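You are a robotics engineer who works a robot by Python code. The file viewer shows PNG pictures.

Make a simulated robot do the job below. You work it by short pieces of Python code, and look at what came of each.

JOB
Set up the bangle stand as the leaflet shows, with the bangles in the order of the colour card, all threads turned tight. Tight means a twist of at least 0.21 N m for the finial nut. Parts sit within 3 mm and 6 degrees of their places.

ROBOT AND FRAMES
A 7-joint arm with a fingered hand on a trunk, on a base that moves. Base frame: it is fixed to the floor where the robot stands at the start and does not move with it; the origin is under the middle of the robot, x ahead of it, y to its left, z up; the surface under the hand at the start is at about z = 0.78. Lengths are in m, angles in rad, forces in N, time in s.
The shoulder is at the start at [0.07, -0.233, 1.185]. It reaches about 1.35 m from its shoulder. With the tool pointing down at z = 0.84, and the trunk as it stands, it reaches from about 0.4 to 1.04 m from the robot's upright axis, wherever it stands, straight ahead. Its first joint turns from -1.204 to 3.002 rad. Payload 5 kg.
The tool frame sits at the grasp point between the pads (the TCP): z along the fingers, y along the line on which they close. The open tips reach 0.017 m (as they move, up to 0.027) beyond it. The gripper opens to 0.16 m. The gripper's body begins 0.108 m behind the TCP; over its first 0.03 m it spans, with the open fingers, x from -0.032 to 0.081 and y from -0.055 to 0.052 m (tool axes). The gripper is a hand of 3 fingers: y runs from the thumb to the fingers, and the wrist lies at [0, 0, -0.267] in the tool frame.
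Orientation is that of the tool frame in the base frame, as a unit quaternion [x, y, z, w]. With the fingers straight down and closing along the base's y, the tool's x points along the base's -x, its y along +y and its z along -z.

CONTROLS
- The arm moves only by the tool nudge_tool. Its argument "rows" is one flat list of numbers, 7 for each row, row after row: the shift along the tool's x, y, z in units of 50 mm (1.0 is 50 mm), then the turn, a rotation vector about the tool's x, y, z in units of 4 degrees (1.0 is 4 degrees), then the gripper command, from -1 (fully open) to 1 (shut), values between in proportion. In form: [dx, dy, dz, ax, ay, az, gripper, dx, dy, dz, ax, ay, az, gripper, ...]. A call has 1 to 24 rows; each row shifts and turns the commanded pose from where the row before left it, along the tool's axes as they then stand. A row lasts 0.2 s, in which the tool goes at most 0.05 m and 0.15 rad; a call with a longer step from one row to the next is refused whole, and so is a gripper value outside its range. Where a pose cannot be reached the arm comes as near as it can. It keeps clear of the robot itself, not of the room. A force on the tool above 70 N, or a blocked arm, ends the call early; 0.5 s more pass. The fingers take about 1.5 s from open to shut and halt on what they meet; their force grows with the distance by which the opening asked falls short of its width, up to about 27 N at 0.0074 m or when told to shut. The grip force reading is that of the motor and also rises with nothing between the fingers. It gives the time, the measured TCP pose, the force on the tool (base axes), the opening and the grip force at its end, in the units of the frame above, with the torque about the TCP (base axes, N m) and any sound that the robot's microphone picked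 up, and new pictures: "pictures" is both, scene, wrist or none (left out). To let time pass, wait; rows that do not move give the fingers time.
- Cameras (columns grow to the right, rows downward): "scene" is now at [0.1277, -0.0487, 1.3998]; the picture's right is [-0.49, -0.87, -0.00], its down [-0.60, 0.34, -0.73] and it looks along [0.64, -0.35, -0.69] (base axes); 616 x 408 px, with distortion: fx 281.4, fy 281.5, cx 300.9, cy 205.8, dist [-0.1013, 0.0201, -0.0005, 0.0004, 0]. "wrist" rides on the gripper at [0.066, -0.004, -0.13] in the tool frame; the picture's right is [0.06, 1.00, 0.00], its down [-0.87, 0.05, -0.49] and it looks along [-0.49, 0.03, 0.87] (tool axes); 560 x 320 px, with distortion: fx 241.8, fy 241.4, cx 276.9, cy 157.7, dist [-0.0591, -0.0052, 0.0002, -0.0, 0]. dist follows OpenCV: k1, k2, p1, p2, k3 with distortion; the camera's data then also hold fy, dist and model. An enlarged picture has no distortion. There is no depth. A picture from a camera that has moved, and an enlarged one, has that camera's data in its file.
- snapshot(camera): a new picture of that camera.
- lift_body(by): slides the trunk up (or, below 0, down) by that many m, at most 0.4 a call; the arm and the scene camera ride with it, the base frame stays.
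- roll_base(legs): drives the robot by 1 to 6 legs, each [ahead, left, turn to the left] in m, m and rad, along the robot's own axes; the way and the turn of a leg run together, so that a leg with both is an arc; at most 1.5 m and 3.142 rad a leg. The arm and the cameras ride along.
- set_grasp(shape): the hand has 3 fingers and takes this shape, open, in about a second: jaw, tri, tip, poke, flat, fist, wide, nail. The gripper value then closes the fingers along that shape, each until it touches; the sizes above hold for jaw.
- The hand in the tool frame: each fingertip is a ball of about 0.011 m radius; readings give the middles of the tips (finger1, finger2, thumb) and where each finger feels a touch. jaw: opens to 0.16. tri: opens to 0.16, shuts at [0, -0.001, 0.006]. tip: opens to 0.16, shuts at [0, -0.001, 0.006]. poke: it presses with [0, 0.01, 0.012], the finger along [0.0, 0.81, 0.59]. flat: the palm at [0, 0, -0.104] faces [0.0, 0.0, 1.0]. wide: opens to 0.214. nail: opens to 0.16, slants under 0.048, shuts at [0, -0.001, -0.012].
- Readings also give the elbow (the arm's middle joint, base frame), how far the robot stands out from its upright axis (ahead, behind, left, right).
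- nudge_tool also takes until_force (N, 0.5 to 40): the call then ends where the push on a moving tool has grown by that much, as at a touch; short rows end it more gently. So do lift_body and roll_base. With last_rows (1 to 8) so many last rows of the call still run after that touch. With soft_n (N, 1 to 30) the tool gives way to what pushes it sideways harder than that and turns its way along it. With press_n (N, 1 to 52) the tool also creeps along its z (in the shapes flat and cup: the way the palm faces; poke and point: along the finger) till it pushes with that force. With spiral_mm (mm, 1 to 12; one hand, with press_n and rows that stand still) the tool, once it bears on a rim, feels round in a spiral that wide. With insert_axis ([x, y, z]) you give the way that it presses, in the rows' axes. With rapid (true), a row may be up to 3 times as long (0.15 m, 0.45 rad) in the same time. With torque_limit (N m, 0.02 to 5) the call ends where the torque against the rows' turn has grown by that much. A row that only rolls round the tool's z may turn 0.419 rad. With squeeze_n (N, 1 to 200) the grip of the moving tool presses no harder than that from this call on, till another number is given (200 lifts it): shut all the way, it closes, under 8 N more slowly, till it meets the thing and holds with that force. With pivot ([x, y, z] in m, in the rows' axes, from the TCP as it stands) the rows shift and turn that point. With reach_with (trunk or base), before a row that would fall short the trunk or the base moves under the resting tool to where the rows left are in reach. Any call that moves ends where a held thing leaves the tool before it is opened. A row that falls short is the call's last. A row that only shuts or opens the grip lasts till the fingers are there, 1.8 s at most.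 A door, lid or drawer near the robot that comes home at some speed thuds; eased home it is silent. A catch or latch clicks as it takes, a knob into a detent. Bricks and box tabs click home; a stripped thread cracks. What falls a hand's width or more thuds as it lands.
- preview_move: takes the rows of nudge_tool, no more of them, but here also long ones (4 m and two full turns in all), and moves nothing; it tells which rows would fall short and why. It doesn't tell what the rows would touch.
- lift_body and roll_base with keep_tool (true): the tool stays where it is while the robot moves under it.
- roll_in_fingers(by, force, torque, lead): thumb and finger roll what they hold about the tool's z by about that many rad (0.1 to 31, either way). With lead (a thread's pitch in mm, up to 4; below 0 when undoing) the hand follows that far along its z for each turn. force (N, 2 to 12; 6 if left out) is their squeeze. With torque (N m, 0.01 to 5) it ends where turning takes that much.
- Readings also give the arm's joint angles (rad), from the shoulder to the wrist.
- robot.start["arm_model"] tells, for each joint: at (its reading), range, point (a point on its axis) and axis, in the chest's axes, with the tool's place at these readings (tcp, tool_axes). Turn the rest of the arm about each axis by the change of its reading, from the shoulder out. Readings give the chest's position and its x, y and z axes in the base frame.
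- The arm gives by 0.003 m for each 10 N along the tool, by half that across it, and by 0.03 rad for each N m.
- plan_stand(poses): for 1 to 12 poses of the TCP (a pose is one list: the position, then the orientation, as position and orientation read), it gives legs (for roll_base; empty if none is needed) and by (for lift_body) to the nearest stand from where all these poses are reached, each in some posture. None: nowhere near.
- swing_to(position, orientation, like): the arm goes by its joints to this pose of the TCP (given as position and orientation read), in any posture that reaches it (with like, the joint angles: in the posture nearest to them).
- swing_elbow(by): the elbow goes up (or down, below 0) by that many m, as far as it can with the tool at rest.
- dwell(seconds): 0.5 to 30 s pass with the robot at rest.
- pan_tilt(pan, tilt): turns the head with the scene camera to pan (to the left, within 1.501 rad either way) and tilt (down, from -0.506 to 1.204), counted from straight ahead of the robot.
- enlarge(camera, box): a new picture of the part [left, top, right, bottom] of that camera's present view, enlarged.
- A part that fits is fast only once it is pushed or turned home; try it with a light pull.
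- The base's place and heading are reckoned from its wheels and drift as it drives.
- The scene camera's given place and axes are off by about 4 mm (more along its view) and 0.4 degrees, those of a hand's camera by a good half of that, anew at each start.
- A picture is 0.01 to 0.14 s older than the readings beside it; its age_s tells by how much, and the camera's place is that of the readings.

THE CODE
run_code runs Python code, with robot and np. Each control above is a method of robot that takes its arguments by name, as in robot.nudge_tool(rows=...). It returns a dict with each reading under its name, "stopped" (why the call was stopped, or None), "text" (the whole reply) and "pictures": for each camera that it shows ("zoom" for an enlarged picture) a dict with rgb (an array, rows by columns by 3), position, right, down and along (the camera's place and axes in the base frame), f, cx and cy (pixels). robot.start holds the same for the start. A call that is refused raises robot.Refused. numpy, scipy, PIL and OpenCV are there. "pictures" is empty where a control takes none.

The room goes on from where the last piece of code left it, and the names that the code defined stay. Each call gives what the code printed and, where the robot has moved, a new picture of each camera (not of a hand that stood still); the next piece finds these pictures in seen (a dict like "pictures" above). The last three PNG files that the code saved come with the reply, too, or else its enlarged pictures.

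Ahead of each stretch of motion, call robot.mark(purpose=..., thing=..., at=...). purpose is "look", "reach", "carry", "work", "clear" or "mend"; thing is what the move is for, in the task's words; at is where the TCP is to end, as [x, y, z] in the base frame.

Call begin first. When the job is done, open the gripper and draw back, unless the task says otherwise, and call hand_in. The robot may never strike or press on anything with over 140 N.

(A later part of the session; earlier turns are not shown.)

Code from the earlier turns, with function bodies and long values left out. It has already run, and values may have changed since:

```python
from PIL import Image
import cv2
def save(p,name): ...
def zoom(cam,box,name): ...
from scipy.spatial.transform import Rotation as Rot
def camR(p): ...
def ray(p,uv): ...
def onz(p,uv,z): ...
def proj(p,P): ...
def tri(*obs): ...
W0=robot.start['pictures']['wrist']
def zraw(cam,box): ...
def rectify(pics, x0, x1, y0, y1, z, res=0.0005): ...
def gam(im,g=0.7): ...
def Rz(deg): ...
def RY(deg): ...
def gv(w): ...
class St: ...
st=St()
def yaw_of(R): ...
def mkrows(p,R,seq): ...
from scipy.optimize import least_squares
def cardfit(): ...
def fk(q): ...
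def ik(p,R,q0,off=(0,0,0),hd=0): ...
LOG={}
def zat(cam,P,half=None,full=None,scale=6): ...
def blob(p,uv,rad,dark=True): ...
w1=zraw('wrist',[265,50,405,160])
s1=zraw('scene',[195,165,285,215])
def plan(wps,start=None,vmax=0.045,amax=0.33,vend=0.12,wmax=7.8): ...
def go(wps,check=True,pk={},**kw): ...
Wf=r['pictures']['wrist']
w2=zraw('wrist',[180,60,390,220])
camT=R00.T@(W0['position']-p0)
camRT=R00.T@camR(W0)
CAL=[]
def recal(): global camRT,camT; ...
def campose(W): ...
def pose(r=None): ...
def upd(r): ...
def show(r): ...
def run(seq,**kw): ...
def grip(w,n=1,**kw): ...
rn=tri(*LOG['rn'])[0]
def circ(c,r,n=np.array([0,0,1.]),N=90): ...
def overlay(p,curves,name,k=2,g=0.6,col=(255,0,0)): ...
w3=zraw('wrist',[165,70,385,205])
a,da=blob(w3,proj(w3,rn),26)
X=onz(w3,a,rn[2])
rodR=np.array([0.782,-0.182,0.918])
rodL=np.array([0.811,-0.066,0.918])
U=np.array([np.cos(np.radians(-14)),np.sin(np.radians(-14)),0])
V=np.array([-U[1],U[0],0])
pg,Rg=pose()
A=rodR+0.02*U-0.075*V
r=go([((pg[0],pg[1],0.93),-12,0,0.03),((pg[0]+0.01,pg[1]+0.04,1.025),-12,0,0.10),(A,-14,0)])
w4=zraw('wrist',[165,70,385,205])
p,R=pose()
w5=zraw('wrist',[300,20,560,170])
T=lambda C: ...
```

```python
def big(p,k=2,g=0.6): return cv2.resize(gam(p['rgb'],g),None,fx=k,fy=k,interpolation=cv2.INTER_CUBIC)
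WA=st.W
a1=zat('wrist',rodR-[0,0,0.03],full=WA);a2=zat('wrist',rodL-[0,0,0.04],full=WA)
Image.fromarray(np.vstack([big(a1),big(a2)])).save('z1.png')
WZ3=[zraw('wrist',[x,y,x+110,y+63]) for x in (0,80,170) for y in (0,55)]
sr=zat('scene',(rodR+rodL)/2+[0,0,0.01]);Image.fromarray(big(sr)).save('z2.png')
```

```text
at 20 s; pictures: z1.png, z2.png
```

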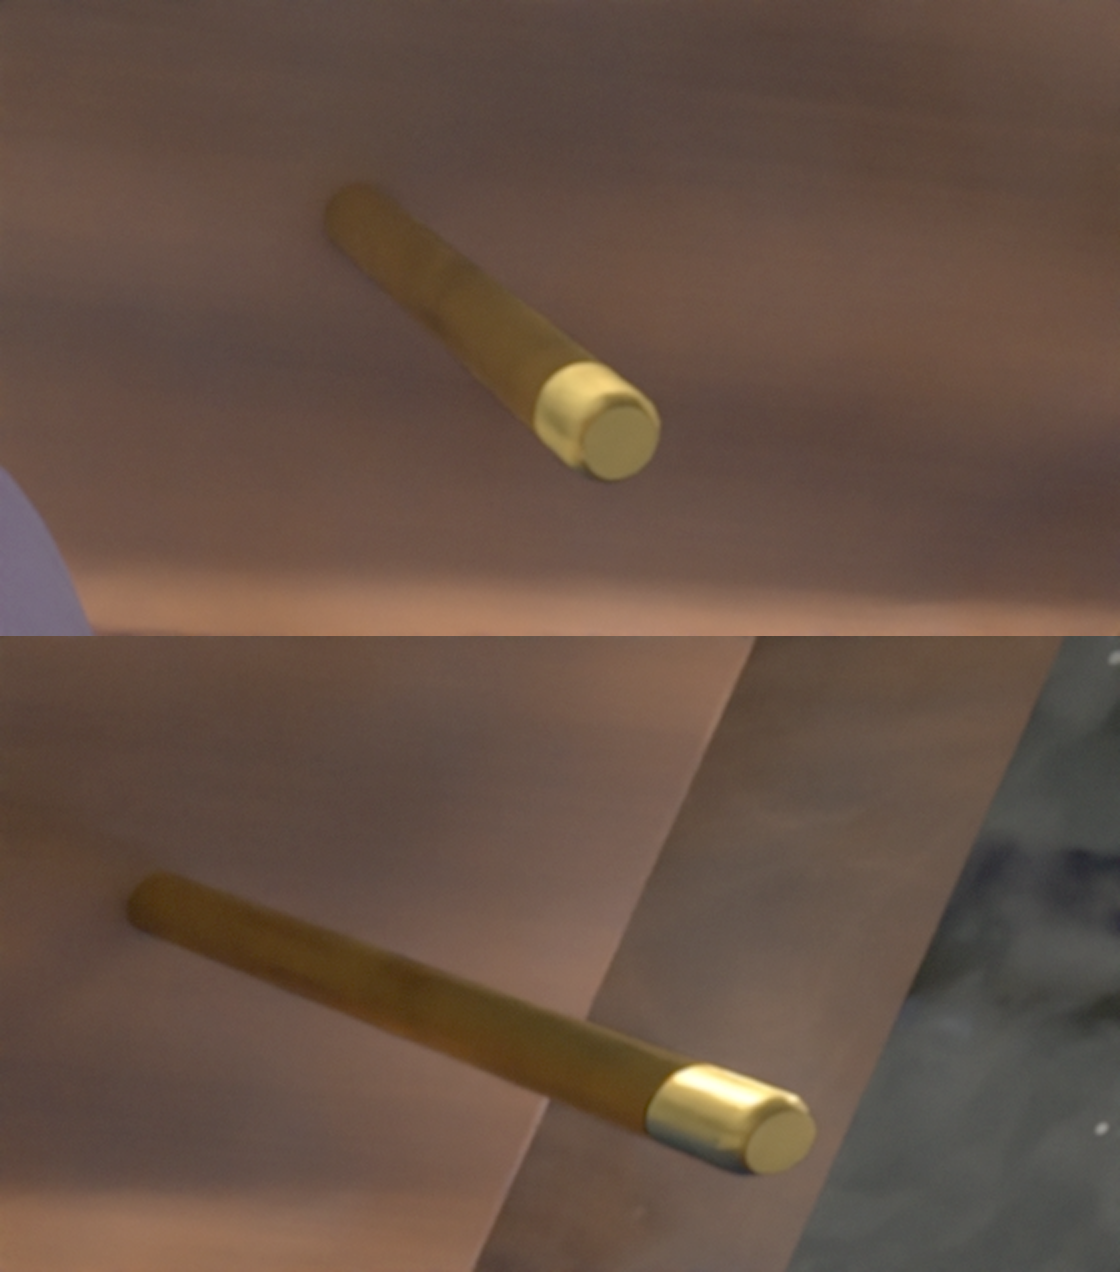

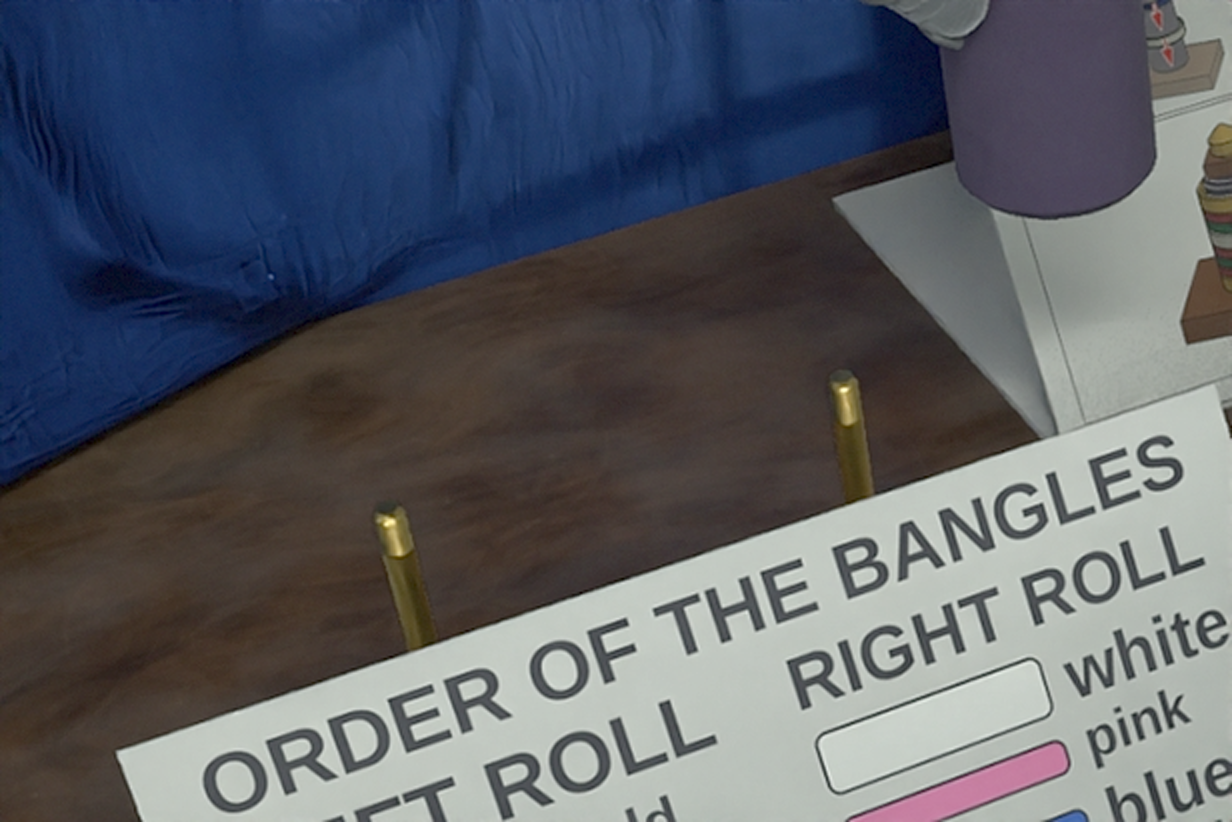

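```python
h=lambda u,v:((u+0.5)/2-0.5,(v+0.5)/2-0.5)
LOG['R']=[(a1,h(618.5,441.5))];LOG['L']=[(a2,h(779.5,505))]
LOG['Rf']=[(a1,h(354,213))];LOG['Lf']=[(a2,h(155,266))]
print(tri(LOG['R'][0],(sr,h(843,375))),tri(LOG['L'][0],(sr,h(390,512))))
B=rodL+0.012*U-0.048*V;B[2]=1.012
r=go([(B,-14,0)])
WB=st.W
b1=zat('wrist',rodR-[0,0,0.03],full=WB);b2=zat('wrist',rodL-[0,0,0.03],full=WB)
Image.fromarray(np.vstack([big(b1),big(b2)])).save('z1.png')
w6=zraw('wrist',[165,70,385,205]);Image.fromarray(big(w6)).save('z2.png')
```

```text
(array([ 0.7864, -0.1829,  0.9172]), array([0.0009, 0.0009])) (array([ 0.8186, -0.0656,  0.9161]), array([0.0009, 0.0009]))
7 rows; err [-0.0021  0.0001 -0.0017] t 21.9 p [ 0.8089 -0.1153  1.0103] yaw -13.8 z [-0.      0.0051] F [-0.6, 0.6, -0.9] T [0.02, -0.01, 0.01] open 0.045 gf 18.1 stop None {'touch': [[0.0134, 0.0208, 0.007], [-0.0121, 0.0213, 0.0061], [-0.0016, -0.029, 0.0051]]}
at 22 s; pictures: scene, wrist, z1.png, z2.png
```

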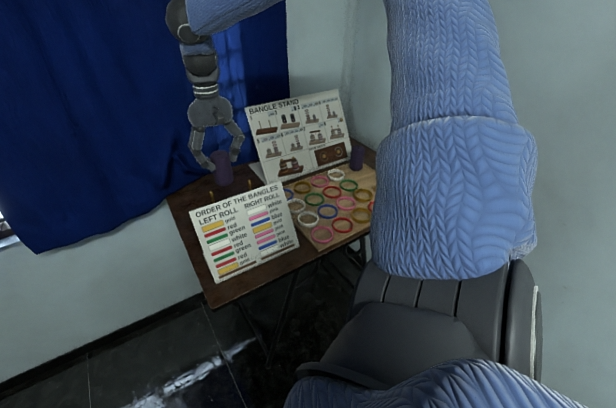

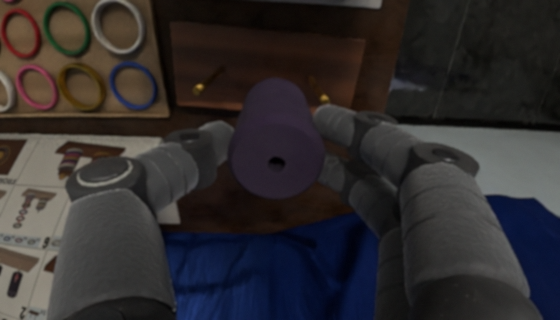

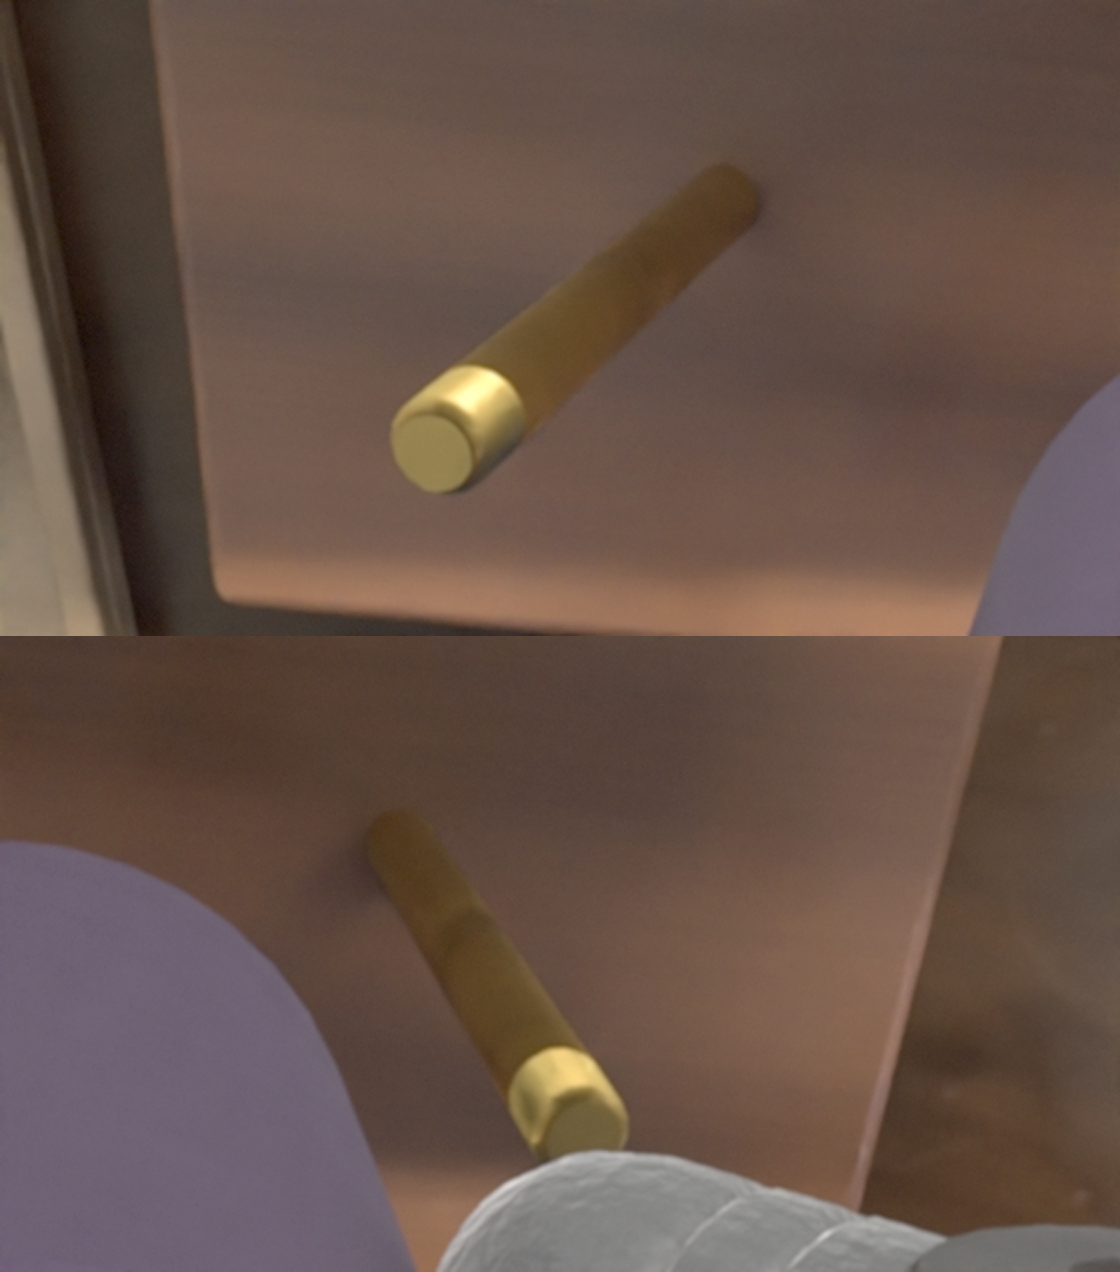

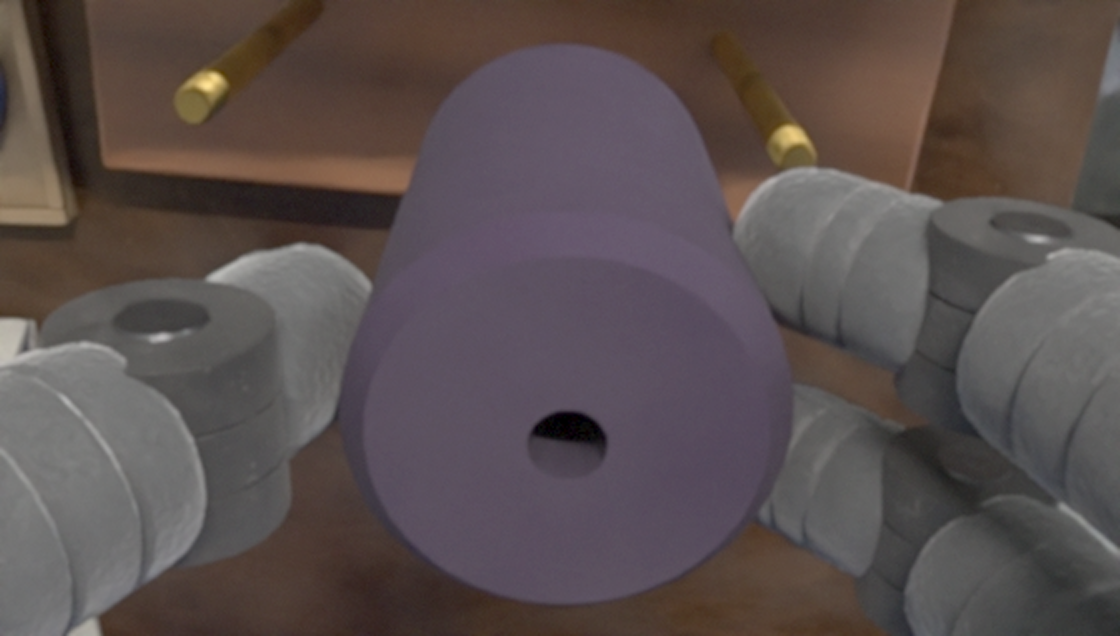

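```python
from scipy.ndimage import map_coordinates
from scipy.spatial import ConvexHull
LOG['R'].append((b1,h(433,452)));LOG['L'].append((b2,h(584,1136-636)))
LOG['Rf'].append((b1,h(729,195)));LOG['Lf'].append((b2,h(398,841-636)))
for k in ('R','L','Rf','Lf'): print(k,tri(*LOG[k]))
rodR=tri(*LOG['R'])[0];rodL=tri(*LOG['L'])[0];print(np.linalg.norm(rodR-rodL))
def pj(p,P):
    c=(np.atleast_2d(P)-p['position'])@camR(p)
    if 'dist' in p: return np.atleast_2d(proj(p,P))
    return np.c_[c[:,0]/c[:,2]*p['f']+p['cx'],c[:,1]/c[:,2]*p['f']+p['cy']]
def prep(p):
    if '_g' not in p: p['_g']=cv2.GaussianBlur(255*(np.asarray(p['rgb'])/255.)**0.6,(0,0),1.0)
    return p['_g']
def edges(p,uv,nr,k):
    im=prep(p);t=np.arange(-k,k+0.01,0.25)
    tg=np.c_[-nr[:,1],nr[:,0]];prof=0
    for o in (-1.5,0,1.5):
        X=(uv+o*tg)[:,None,:]+t[None,:,None]*nr[:,None,:]
        prof=prof+np.stack([map_coordinates(im[:,:,c],[X[...,1],X[...,0]],order=1,mode='nearest') for c in range(3)],-1)/3
    g=np.linalg.norm(prof[:,4:]-prof[:,:-4],axis=2);tt=t[2:-2]
    j=(g*np.exp(-0.5*(tt/k)**2)).argmax(1);s=g[np.arange(len(uv)),j]
    hh,ww=im.shape[:2]
    ok=(uv[:,0]>3)&(uv[:,0]<ww-4)&(uv[:,1]>3)&(uv[:,1]<hh-4)&(j>0)&(j<len(tt)-1)
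    return uv+tt[j][:,None]*nr,s*ok
def hull_pts(uv,step=5):
    H=ConvexHull(uv).vertices;I=[];J=[];A=[]
    for i,j in zip(H,np.roll(H,-1)):
        n=max(1,int(np.linalg.norm(uv[i]-uv[j])/step))
        for a in np.arange(n)/n: I.append(i);J.append(j);A.append(a)
    I,J,A=np.array(I),np.array(J),np.array(A)
    d=uv[J]-uv[I];d/=np.linalg.norm(d,axis=1,keepdims=True)
    return I,J,A[:,None],np.c_[d[:,1],-d[:,0]]
def fit(pics,model,x0,ks=(8,5,3,3),smin=1.2,prior=None,mask=None):
    """model(x,pic)-> list of point sets; the convex outline of each set is matched to edges"""
    x=np.array(x0,float)
    for k in ks:
        M=[]
        for p in pics:
            for ci,C in enumerate(model(x,p)):
                uv=pj(p,C);I,J,A,nr=hull_pts(uv);q=uv[I]*(1-A)+uv[J]*A
                e,s=edges(p,q,nr,k)
                if mask is not None: s=s*mask(p,ci,q,C[I]*(1-A)+C[J]*A)
                M.append((p,ci,I,J,A,nr,e,np.clip(s/smin-1,0,1)))
        def f(x):
            out=[];cache={}
            for p,ci,I,J,A,nr,e,w in M:
                if id(p) not in cache: cache[id(p)]=model(x,p)
                uv=pj(p,cache[id(p)][ci]);out.append(w*np.sum((uv[I]*(1-A)+uv[J]*A-e)*nr,1))
            if prior is not None: out.append(prior(x))
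            return np.concatenate(out)
        s=least_squares(f,x,loss='cauchy',f_scale=max(0.5,k/6),x_scale=0.001,diff_step=None);x=s.x
    res=f(x);return x,float(np.median(np.abs(res[res!=0]))),M
def outl(p,sets):
    o=[]
    for C in sets:
        I,J,A,nr=hull_pts(pj(p,C));o.append(C[I]*(1-A)+C[J]*A)
    return o
def rollsets(top,n,r,c,Hh,rh):
    n=np.array(n,float);n/=np.linalg.norm(n)
    return [np.vstack([circ(top,r-c,n),circ(top-c*n,r,n),circ(top-Hh*n,r,n)]),circ(top,r-c,n),circ(top,rh,n,40)]
m0=lambda x,p:rollsets(x[:3],[0,0,1],*x[3:])
x,e,_=fit([w1,w2,w3],m0,[0.6537,-0.6478,0.8765,0.0275,0.003,0.088,0.0047]);print('standing roll',x,e);RG=x[3:]
p,R=pose()
m1=lambda x,pp:rollsets(x[:3],[x[3],x[4],1],*RG)
t0=((x[:3]-pg)@Rg)@R.T+p
x1,e,_=fit([w6],m1,[*t0,0,0]);print('held',x1,t0,e)
overlay(w6,outl(w6,m1(x1,w6)),'z1.png');overlay(w2,outl(w2,m0(x,w2)),'z2.png')
```

```text
R (array([ 0.7841, -0.185 ,  0.9226]), array([0.0001, 0.0001]))
L (array([ 0.8162, -0.07  ,  0.923 ]), array([0.0003, 0.0003]))
Rf (array([ 0.784 , -0.185 ,  0.8036]), array([0.0001, 0.0001]))
Lf (array([ 0.8162, -0.0702,  0.8062]), array([0.0003, 0.0003]))
0.11935613945166816
standing roll [ 0.6535 -0.6478  0.88    0.0269  0.0033  0.0916  0.0044] 0.48532755940830175
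held [ 0.8094 -0.1159  1.0292  0.0114  0.0058] [ 0.809 -0.116  1.028] 0.4857194657755763
at 22 s; pictures: z1.png, z2.png
```

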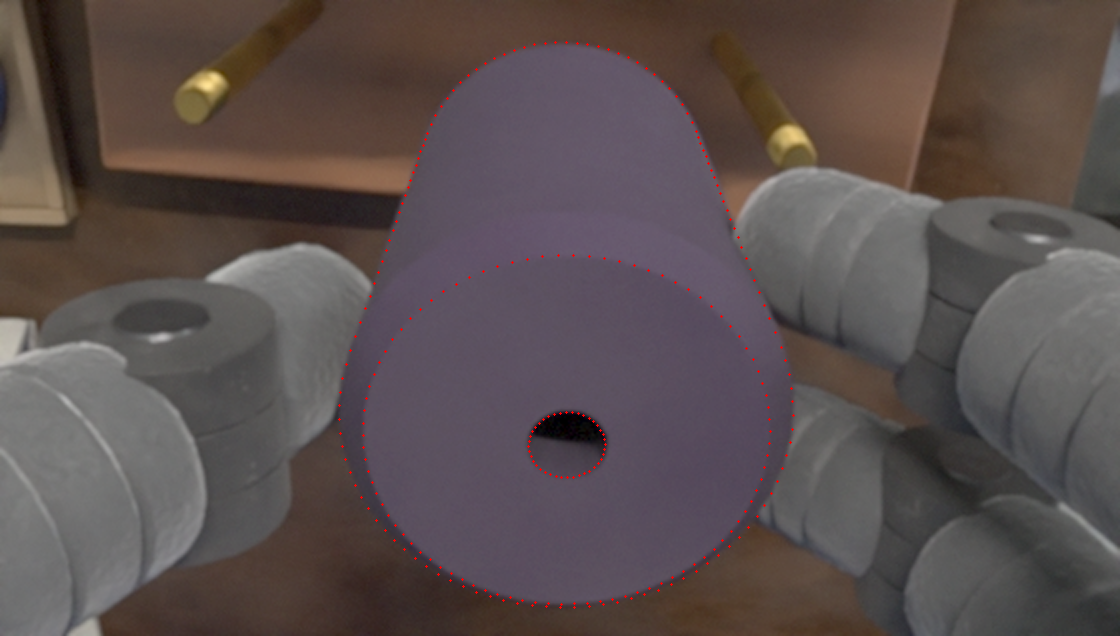

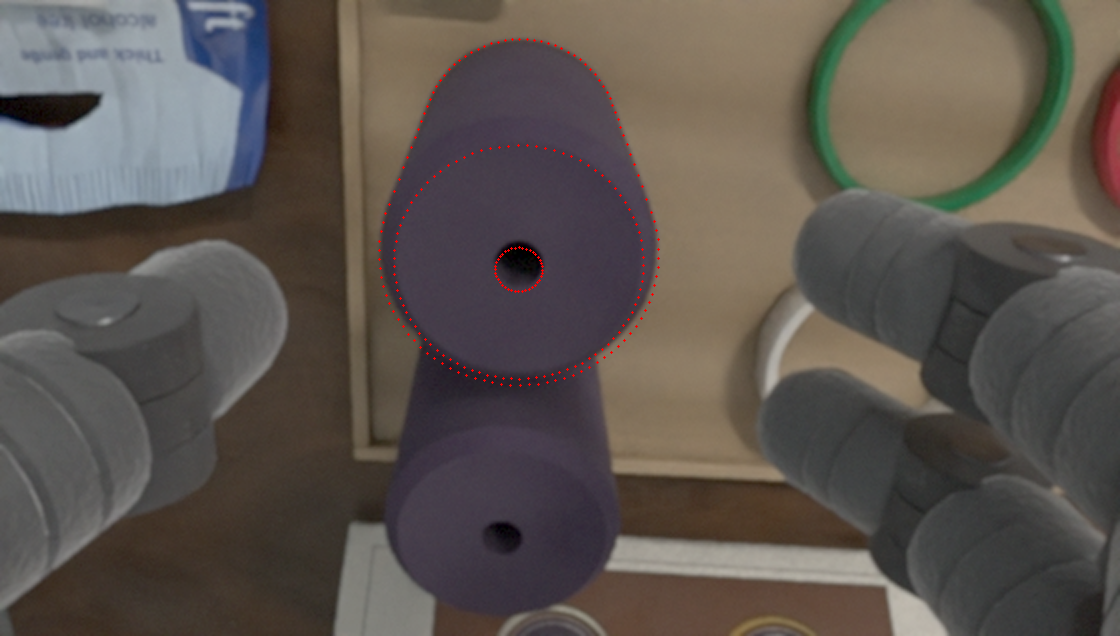

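```python
def rollsets(top,n,r,c,cz,Hh,rh):
    n=np.array(n,float);n/=np.linalg.norm(n)
    return [np.vstack([circ(top,r-c,n),circ(top-cz*n,r,n),circ(top-Hh*n,r,n)]),circ(top,r-c,n),circ(top,rh,n,40)]
def m2(x,pp):
    g=x[:5]
    if pp is w6: return rollsets(x[8:11],[x[11],x[12],1],*g)
    return rollsets(x[5:8],[0,0,1],*g)
x,e,_=fit([w1,w2,w6],m2,[0.0272,0.003,0.005,0.089,0.0046, 0.6535,-0.6478,0.877, 0.8103,-0.1159,1.027,0.01,0.005]);print(x,e);RG=x[:5]
overlay(w6,outl(w6,m2(x,w6)),'z1.png');overlay(w2,outl(w2,m2(x,w2)),'z2.png')
p,R=pose();n=np.array([x[11],x[12],1]);n/=np.linalg.norm(n)
bot=x[8:11]-RG[3]*n;print('top in tool',R.T@(x[8:11]-p),'bottom in tool',R.T@(bot-p),'axis in tool',R.T@n)
```

```text
[ 0.0271  0.0035  0.0045  0.0875  0.0046  0.6536 -0.6478  0.8777  0.8094 -0.1159  1.0293  0.0159  0.0047] 0.25706772402861383
top in tool [-0.0005 -0.0003 -0.0191] bottom in tool [ 0.0006 -0.0015  0.0684] axis in tool [-0.0131  0.0133 -0.9998]
at 22 s; pictures: z1.png, z2.png
```

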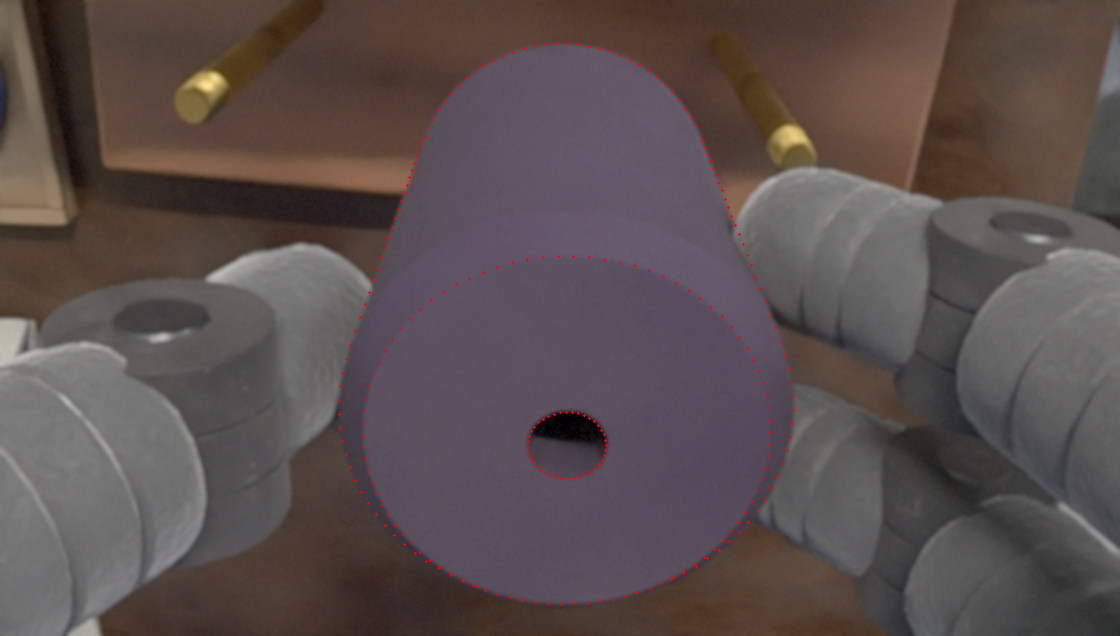

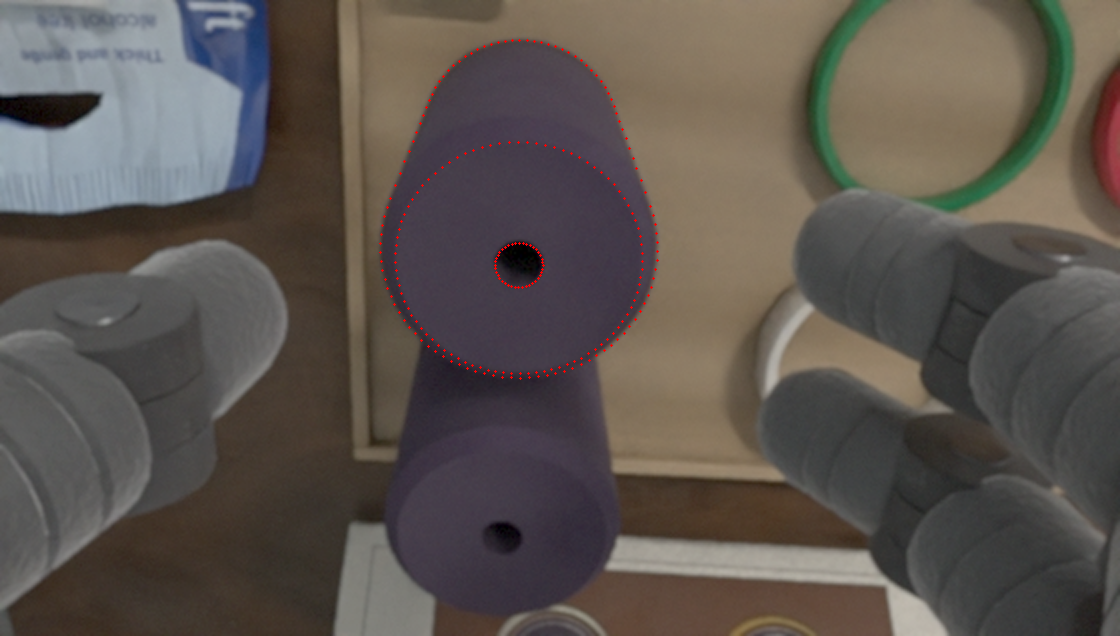

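```python
st.fix=np.eye(3)
def fixfor(axis_in_tool):
    a=np.array(axis_in_tool,float);a/=np.linalg.norm(a);c=np.cross(a,[0,0,-1.])
    return Rot.from_rotvec(c).as_matrix()
_plan=plan
def plan(wps,**k):
    seq,Q=_plan(wps,**k)
    return [(a,Rm@st.fix,w) for a,Rm,w in seq],Q
botT=R.T@(bot-p);topT=R.T@(x[8:11]-p)
st.fix=fixfor(R.T@n)
Rt=RY(-14)@st.fix;print(Rt@(R.T@n))
tg=rodL+[0,0,0.009]-Rt@botT
r=go([(tg,-14,0)],pk=dict(vmax=0.025))
p,R=pose();print('mouth-rod',p+R@botT-rodL,'axis',R@(topT-botT)/0.0875)
s4=zat('scene',rodL+[0,0,0.02]);overlay(s4,[circ(p+R@botT,0.027),circ(rodL,0.003,N=12)],'z1.png')
```

```text
[0. 0. 1.]
5 rows; err [ 0.0018 -0.0002  0.0015] t 23.2 p [ 0.8179 -0.0695  1.0019] yaw -13.8 z [0.0178 0.0151] F [-0.6, -0.7, -1.5] T [0.02, 0.02, -0.02] open 0.045 gf 17.8 stop None {'touch': [[0.0134, 0.0211, 0.0061], [-0.0127, 0.0225, 0.0059], [-0.0019, -0.0289, 0.0045]]}
mouth-rod [0.002  0.0002 0.0105] axis [-0.0019 -0.0053  0.9997]
at 23 s; pictures: scene, wrist, z1.png
```

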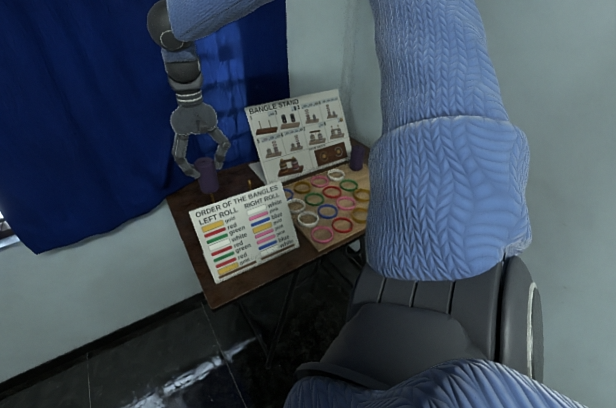

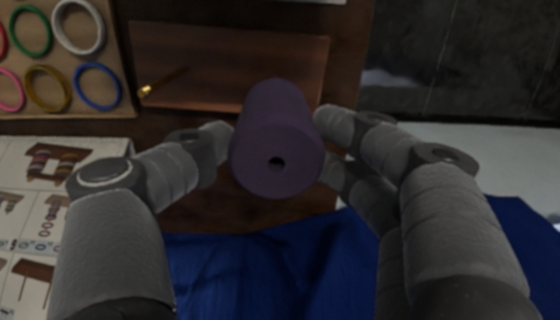

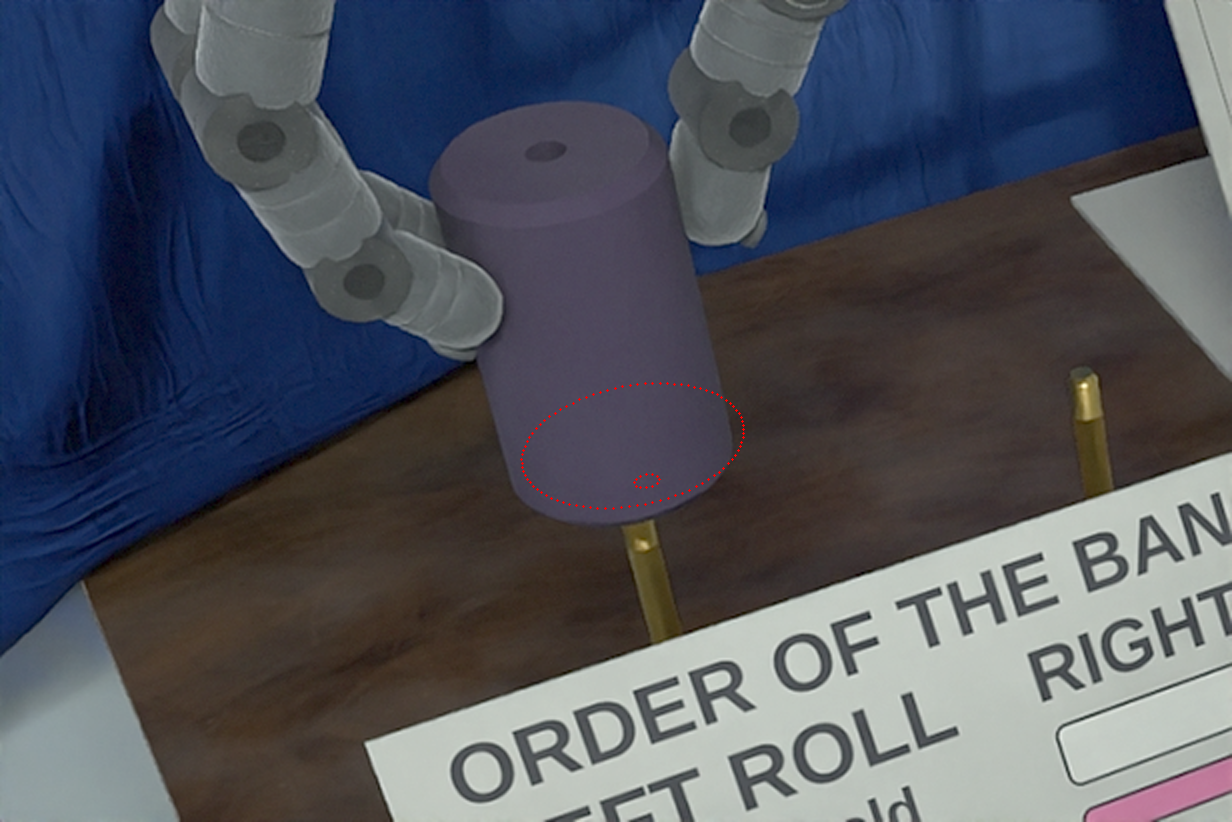

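```python
def line(tg,step,first=None):
    p,R=pose();Rt=RY(st.ty)@st.fix;pts=[]
    if first is not None: pts.append(np.array(first));p=np.array(first)
    n=max(1,int(np.ceil(np.linalg.norm(tg-p)/step)))
    pts+=[p+(tg-p)*(i+1)/n for i in range(n)]
    return [(q,Rt,st.w) for q in pts]
st.ty=-14
r=run(line(tg-[0,0,0.028],0.005,first=tg-[0,0,0.002]),until_force=4);show(r)
p,R=pose();print('mouth-rod',p+R@botT-rodL,'axis',R@(topT-botT)/0.0875)
```

```text
t 25.1 p [ 0.8161 -0.0702  0.9734] yaw -14.3 z [0.0188 0.0058] F [1.3, 0.5, -0.9] T [0.05, -0.03, 0.02] open 0.045 gf 17.8 stop None {'touch': [[0.0126, 0.0211, 0.0053], [-0.0132, 0.0222, 0.006], [-0.0023, -0.0293, 0.0052]]}
mouth-rod [ 0.0003 -0.0011 -0.0179] axis [-0.0028  0.0039  0.9997]
at 25 s; pictures: scene, wrist
```

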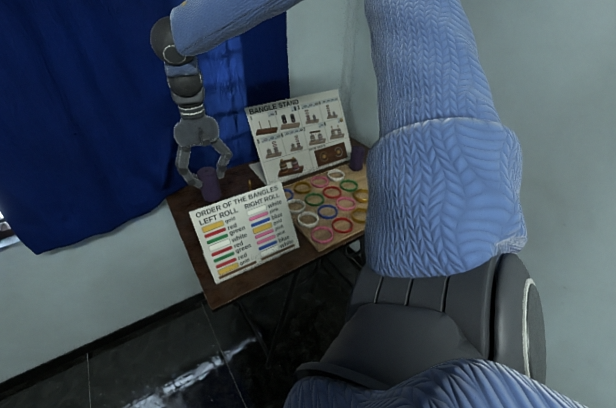

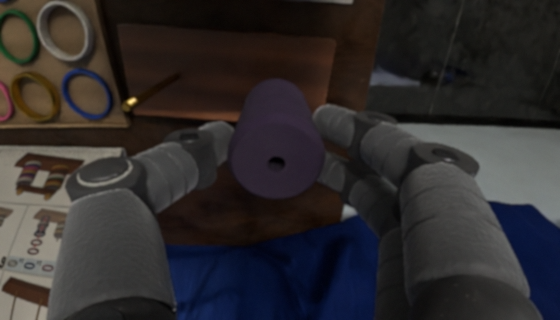

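```python
st.cp,st.cR=pose();st.cR=RY(-14)@st.fix;st.cp=st.cp+[0,0.0003,0]
def run(seq,alpha=0.35,**kw):
    for i in range(0,len(seq),24):
        part=seq[i:i+24]
        r=robot.nudge_tool(rows=mkrows(st.cp,st.cR,part),**kw);upd(r)
        p,R=pose();a=1.0 if r['stopped'] else alpha
        st.cp=np.array(part[-1][0])+a*(p-part[-1][0])
        st.cR=part[-1][1]@Rot.from_rotvec(a*Rot.from_matrix(part[-1][1].T@R).as_rotvec()).as_matrix()
        if r['stopped']: break
    st.w=seq[-1][2]
    return r
t2=np.array([tg[0],tg[1],0.89]);r=run(line(t2,0.012),until_force=6);show(r)
if not r['stopped']:
    r=run(line(np.array([tg[0],tg[1],0.864]),0.003),until_force=4);show(r)
p,R=pose();print('bottom',p+R@botT)
```

```text
t 27.9 p [ 0.8148 -0.069   0.9273] yaw -14.2 z [0.0198 0.006 ] F [2.1, 2.1, -1.2] T [0.01, -0.08, 0.02] open 0.045 gf 18.7 stop stopped in row 5: the force on the tool changed by as much as was asked; the commanded pose now lies on the row's line, as far along as the tool got {'touch': [[0.0117, 0.0206, 0.006], [-0.0126, 0.0219, 0.0058], [-0.0019, -0.0287, 0.0056]]}
bottom [ 0.8152 -0.0699  0.8589]
at 28 s; pictures: scene, wrist
```

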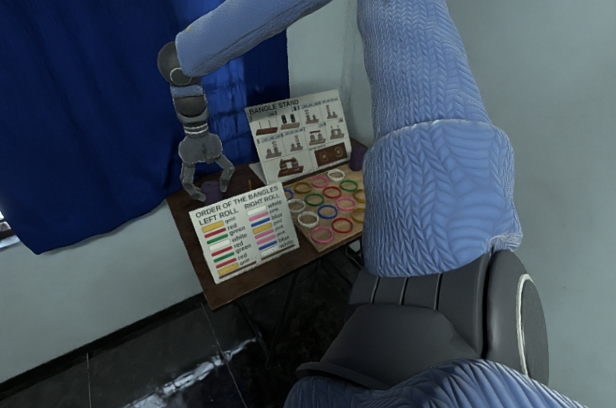

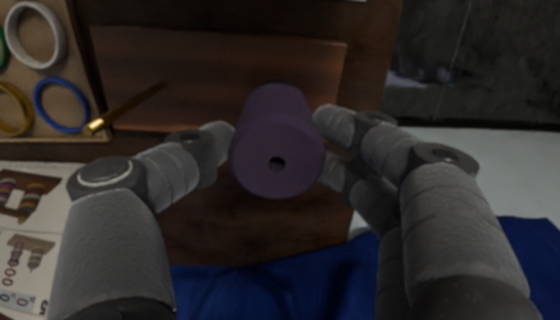

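```python
def heldroll(name=None):
    w=zraw('wrist',[165,70,385,205]);p,R=pose()
    n0=R@(topT-botT);n0/=n0[2]
    m=lambda x,pp:rollsets(x[:3],[x[3],x[4],1],*RG)
    x,e,_=fit([w],m,[*(p+R@topT),n0[0],n0[1]],ks=(14,10,6,3,3))
    n=np.array([x[3],x[4],1]);n/=np.linalg.norm(n)
    if name: overlay(w,outl(w,m(x,w)),name)
    return x[:3],x[:3]-RG[3]*n,n,e
print(heldroll('z1.png'),rodL)
c=zat('wrist',rodR-[0,0,0.05],full=st.W,scale=4);overlay(c,[circ(rodR,0.003,N=20),circ([rodR[0],rodR[1],0.8036],0.004,N=20)],'z2.png')
```

```text
(array([ 0.8148, -0.0694,  0.9463]), array([ 0.8165, -0.0699,  0.8588]), array([-0.0192,  0.0059,  0.9998]), 0.21623020565130402) [ 0.8162 -0.07    0.923 ]
at 28 s; pictures: z1.png, z2.png
```

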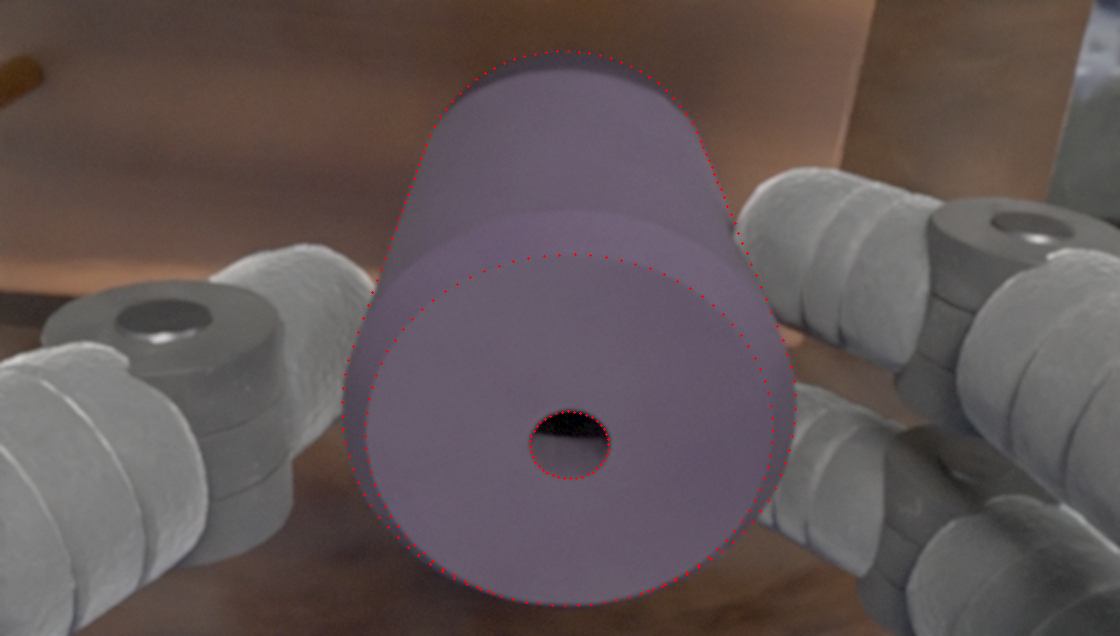

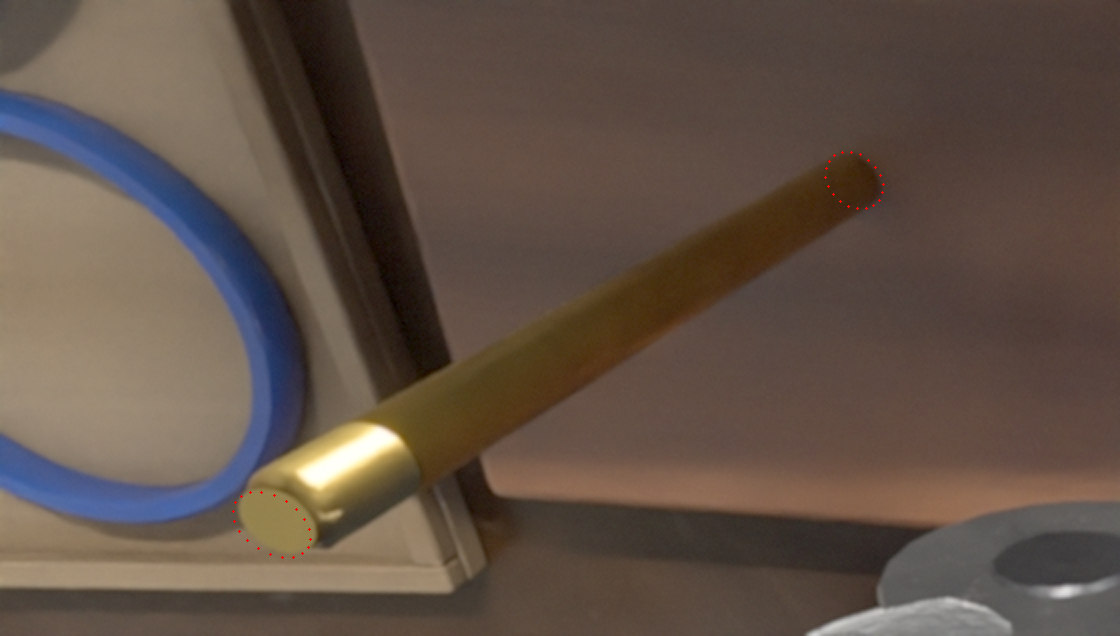

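```python
p,R=pose()
t2=np.array([p[0]+0.0014,p[1]-0.0002,0.864])
r=run(line(t2,0.005,first=np.array([t2[0],t2[1],p[2]-0.003])),until_force=6,soft_n=2);show(r)
p,R=pose();print('bottom',p+R@botT);print(heldroll('z1.png'))
```

```text
t 31.0 p [ 0.8155 -0.0706  0.8777] yaw -14.3 z [0.0133 0.0132] F [0.6, 2.2, 0.7] T [0.06, -0.07, -0.02] open 0.045 gf 18.3 stop stopped in row 13: the force on the tool changed by as much as was asked; the commanded pose now lies on the row's line, as far along as the tool got {'touch': [[0.0128, 0.0208, 0.0054], [-0.0129, 0.0232, 0.0055], [-0.0023, -0.0277, 0.0052]]}
bottom [ 0.8155 -0.071   0.8093]
(array([ 0.8159, -0.0709,  0.8971]), array([ 0.8157, -0.0709,  0.8096]), array([ 0.0022, -0.0006,  1.    ]), 0.24817712545465037)
at 31 s; pictures: scene, wrist, z1.png
```

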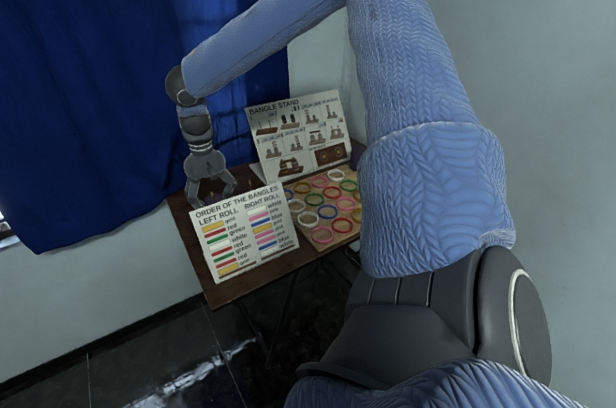

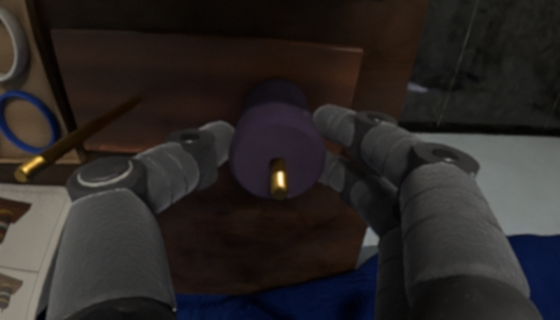

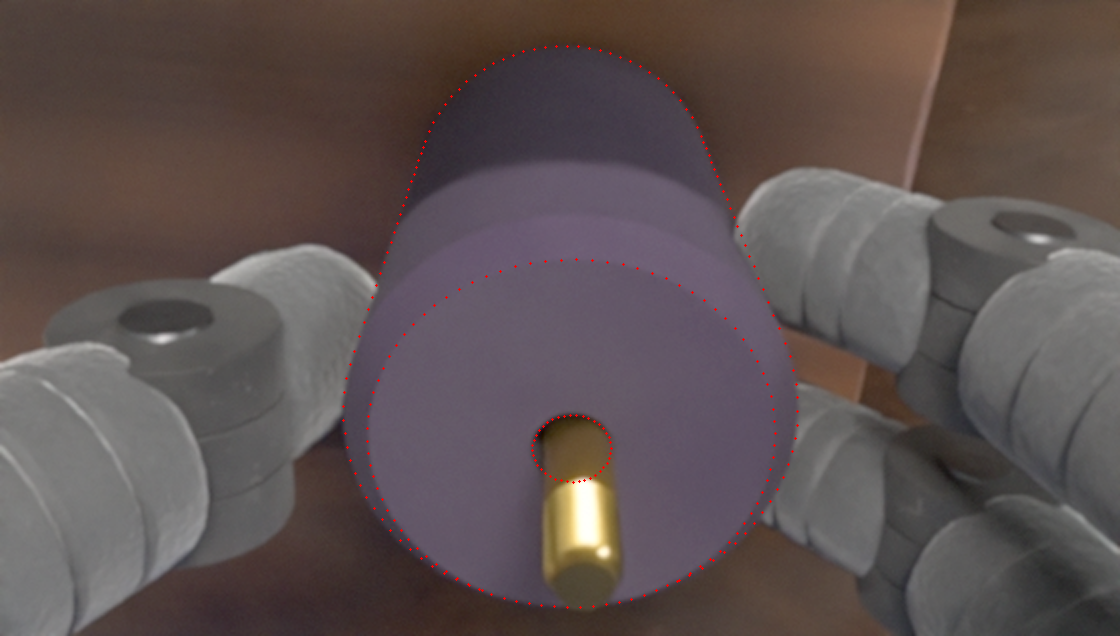

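```python
xf,e,_=fit([w1,w2,w3],lambda x,pp:rollsets([x[0],x[1],0.8777],[0,0,1],*RG)[1:],[0.7185,-0.661]);print(xf,e)
rf=np.array([xf[0],xf[1],0.8777])
p,R=pose()
robot.mark(purpose='clear',thing='first roll',at=[p[0],p[1],0.975])
r=grip(0.075)
st.fix=np.eye(3)
robot.mark(purpose='reach',thing='second roll',at=[rf[0],rf[1],0.861])
r=go([((p[0],p[1],0.985),-14,0.078,0.045),((rf[0],rf[1],0.965),-12,0.078,0.06),((rf[0],rf[1],0.861),-12,0.078)])
w7=zraw('wrist',[165,70,385,205])
xf,e,_=fit([w7],lambda x,pp:rollsets([x[0],x[1],0.8777],[0,0,1],*RG),rf[:2]);print(xf,e)
p,R=pose();print(R.T@(np.r_[xf,0.8777]-p))
```

```text
[ 0.7193 -0.6611] 0.5093010854384433
t 32.2 p [ 0.8155 -0.0707  0.8773] yaw -14.3 z [0.0126 0.0123] F [0.4, 0.4, 1.0] T [0.01, 0.0, -0.01] open 0.0747 gf 0.1 stop None {'mean force': [0.45, 0.6, 0.72]}
21 rows; err [ 0.0009 -0.0012 -0.0009] t 36.9 p [ 0.7202 -0.6623  0.8601] yaw -12.0 z [0.0029 0.0009] F [0.8, 0.4, -0.5] T [-0.02, 0.01, 0.0] open 0.0763 gf 0.0 stop None {}
[ 0.7183 -0.6617] 0.5482494597372056
[ 0.002   0.0002 -0.0176]
at 37 s; pictures: scene, wrist, 156_zoom.png
```

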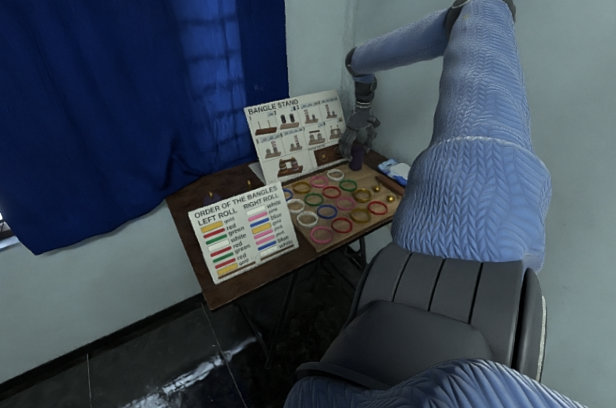

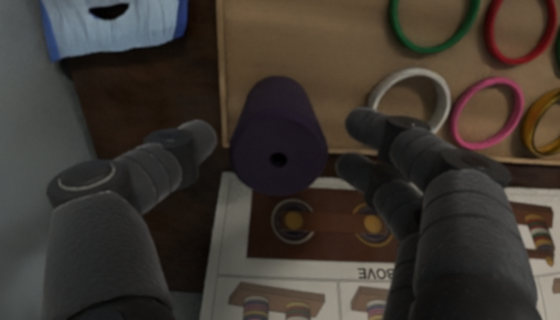

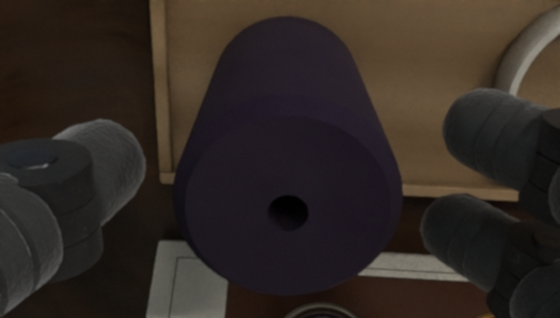

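```python
p,R=pose()
r=run([(st.cp+R@[0.002,0,0],st.cR,0.06),(st.cp+R@[0.002,0,0],st.cR,0)],squeeze_n=18);show(r)
print(heldroll())
robot.mark(purpose='carry',thing='second roll onto the right rod',at=[rodR[0],rodR[1],0.877])
pg,Rg=pose()
r=go([((pg[0],pg[1],0.92),-12,0,0.03),((pg[0]-0.01,pg[1]+0.05,1.02),-12,0,0.10),((rodR[0],rodR[1]-0.03,1.02),-14,0,0.02),((rodR[0],rodR[1],1.008),-14,0)])
t_,b_,n,e=heldroll('z1.png');p,R=pose();print(t_,b_-rodR,n,e,R.T@(t_-p))
```

```text
t 38.7 p [ 0.7174 -0.661   0.8595] yaw -12.0 z [0.0037 0.0032] F [0.5, 0.2, -0.2] T [-0.02, 0.0, 0.02] open 0.0463 gf 17.9 stop None {'touch': [[0.0135, 0.0217, 0.0054], [-0.0133, 0.021, 0.0062], [-0.0001, -0.0294, 0.0054]]}
(array([ 0.7156, -0.6617,  0.8796]), array([ 0.7156, -0.6619,  0.7921]), array([0.0003, 0.0017, 1.    ]), 0.24740208656320203)
17 rows; err [ 0.0004 -0.0003 -0.0008] t 42.5 p [ 0.7846 -0.1852  1.0072] yaw -13.6 z [ 0.0018 -0.0015] F [-0.2, 0.1, -0.8] T [0.01, -0.04, -0.03] open 0.0451 gf 18.1 stop None {'touch': [[0.0126, 0.0217, 0.0059], [-0.013, 0.0214, 0.0058], [0.0003, -0.0286, 0.0048]]}
[ 0.7838 -0.1852  1.0273] [-0.0021 -0.0012  0.0173] [0.0203 0.0109 0.9997] 0.23927652174761163 [ 0.0007 -0.0002 -0.0202]
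at 42 s; pictures: scene, wrist, z1.png
```

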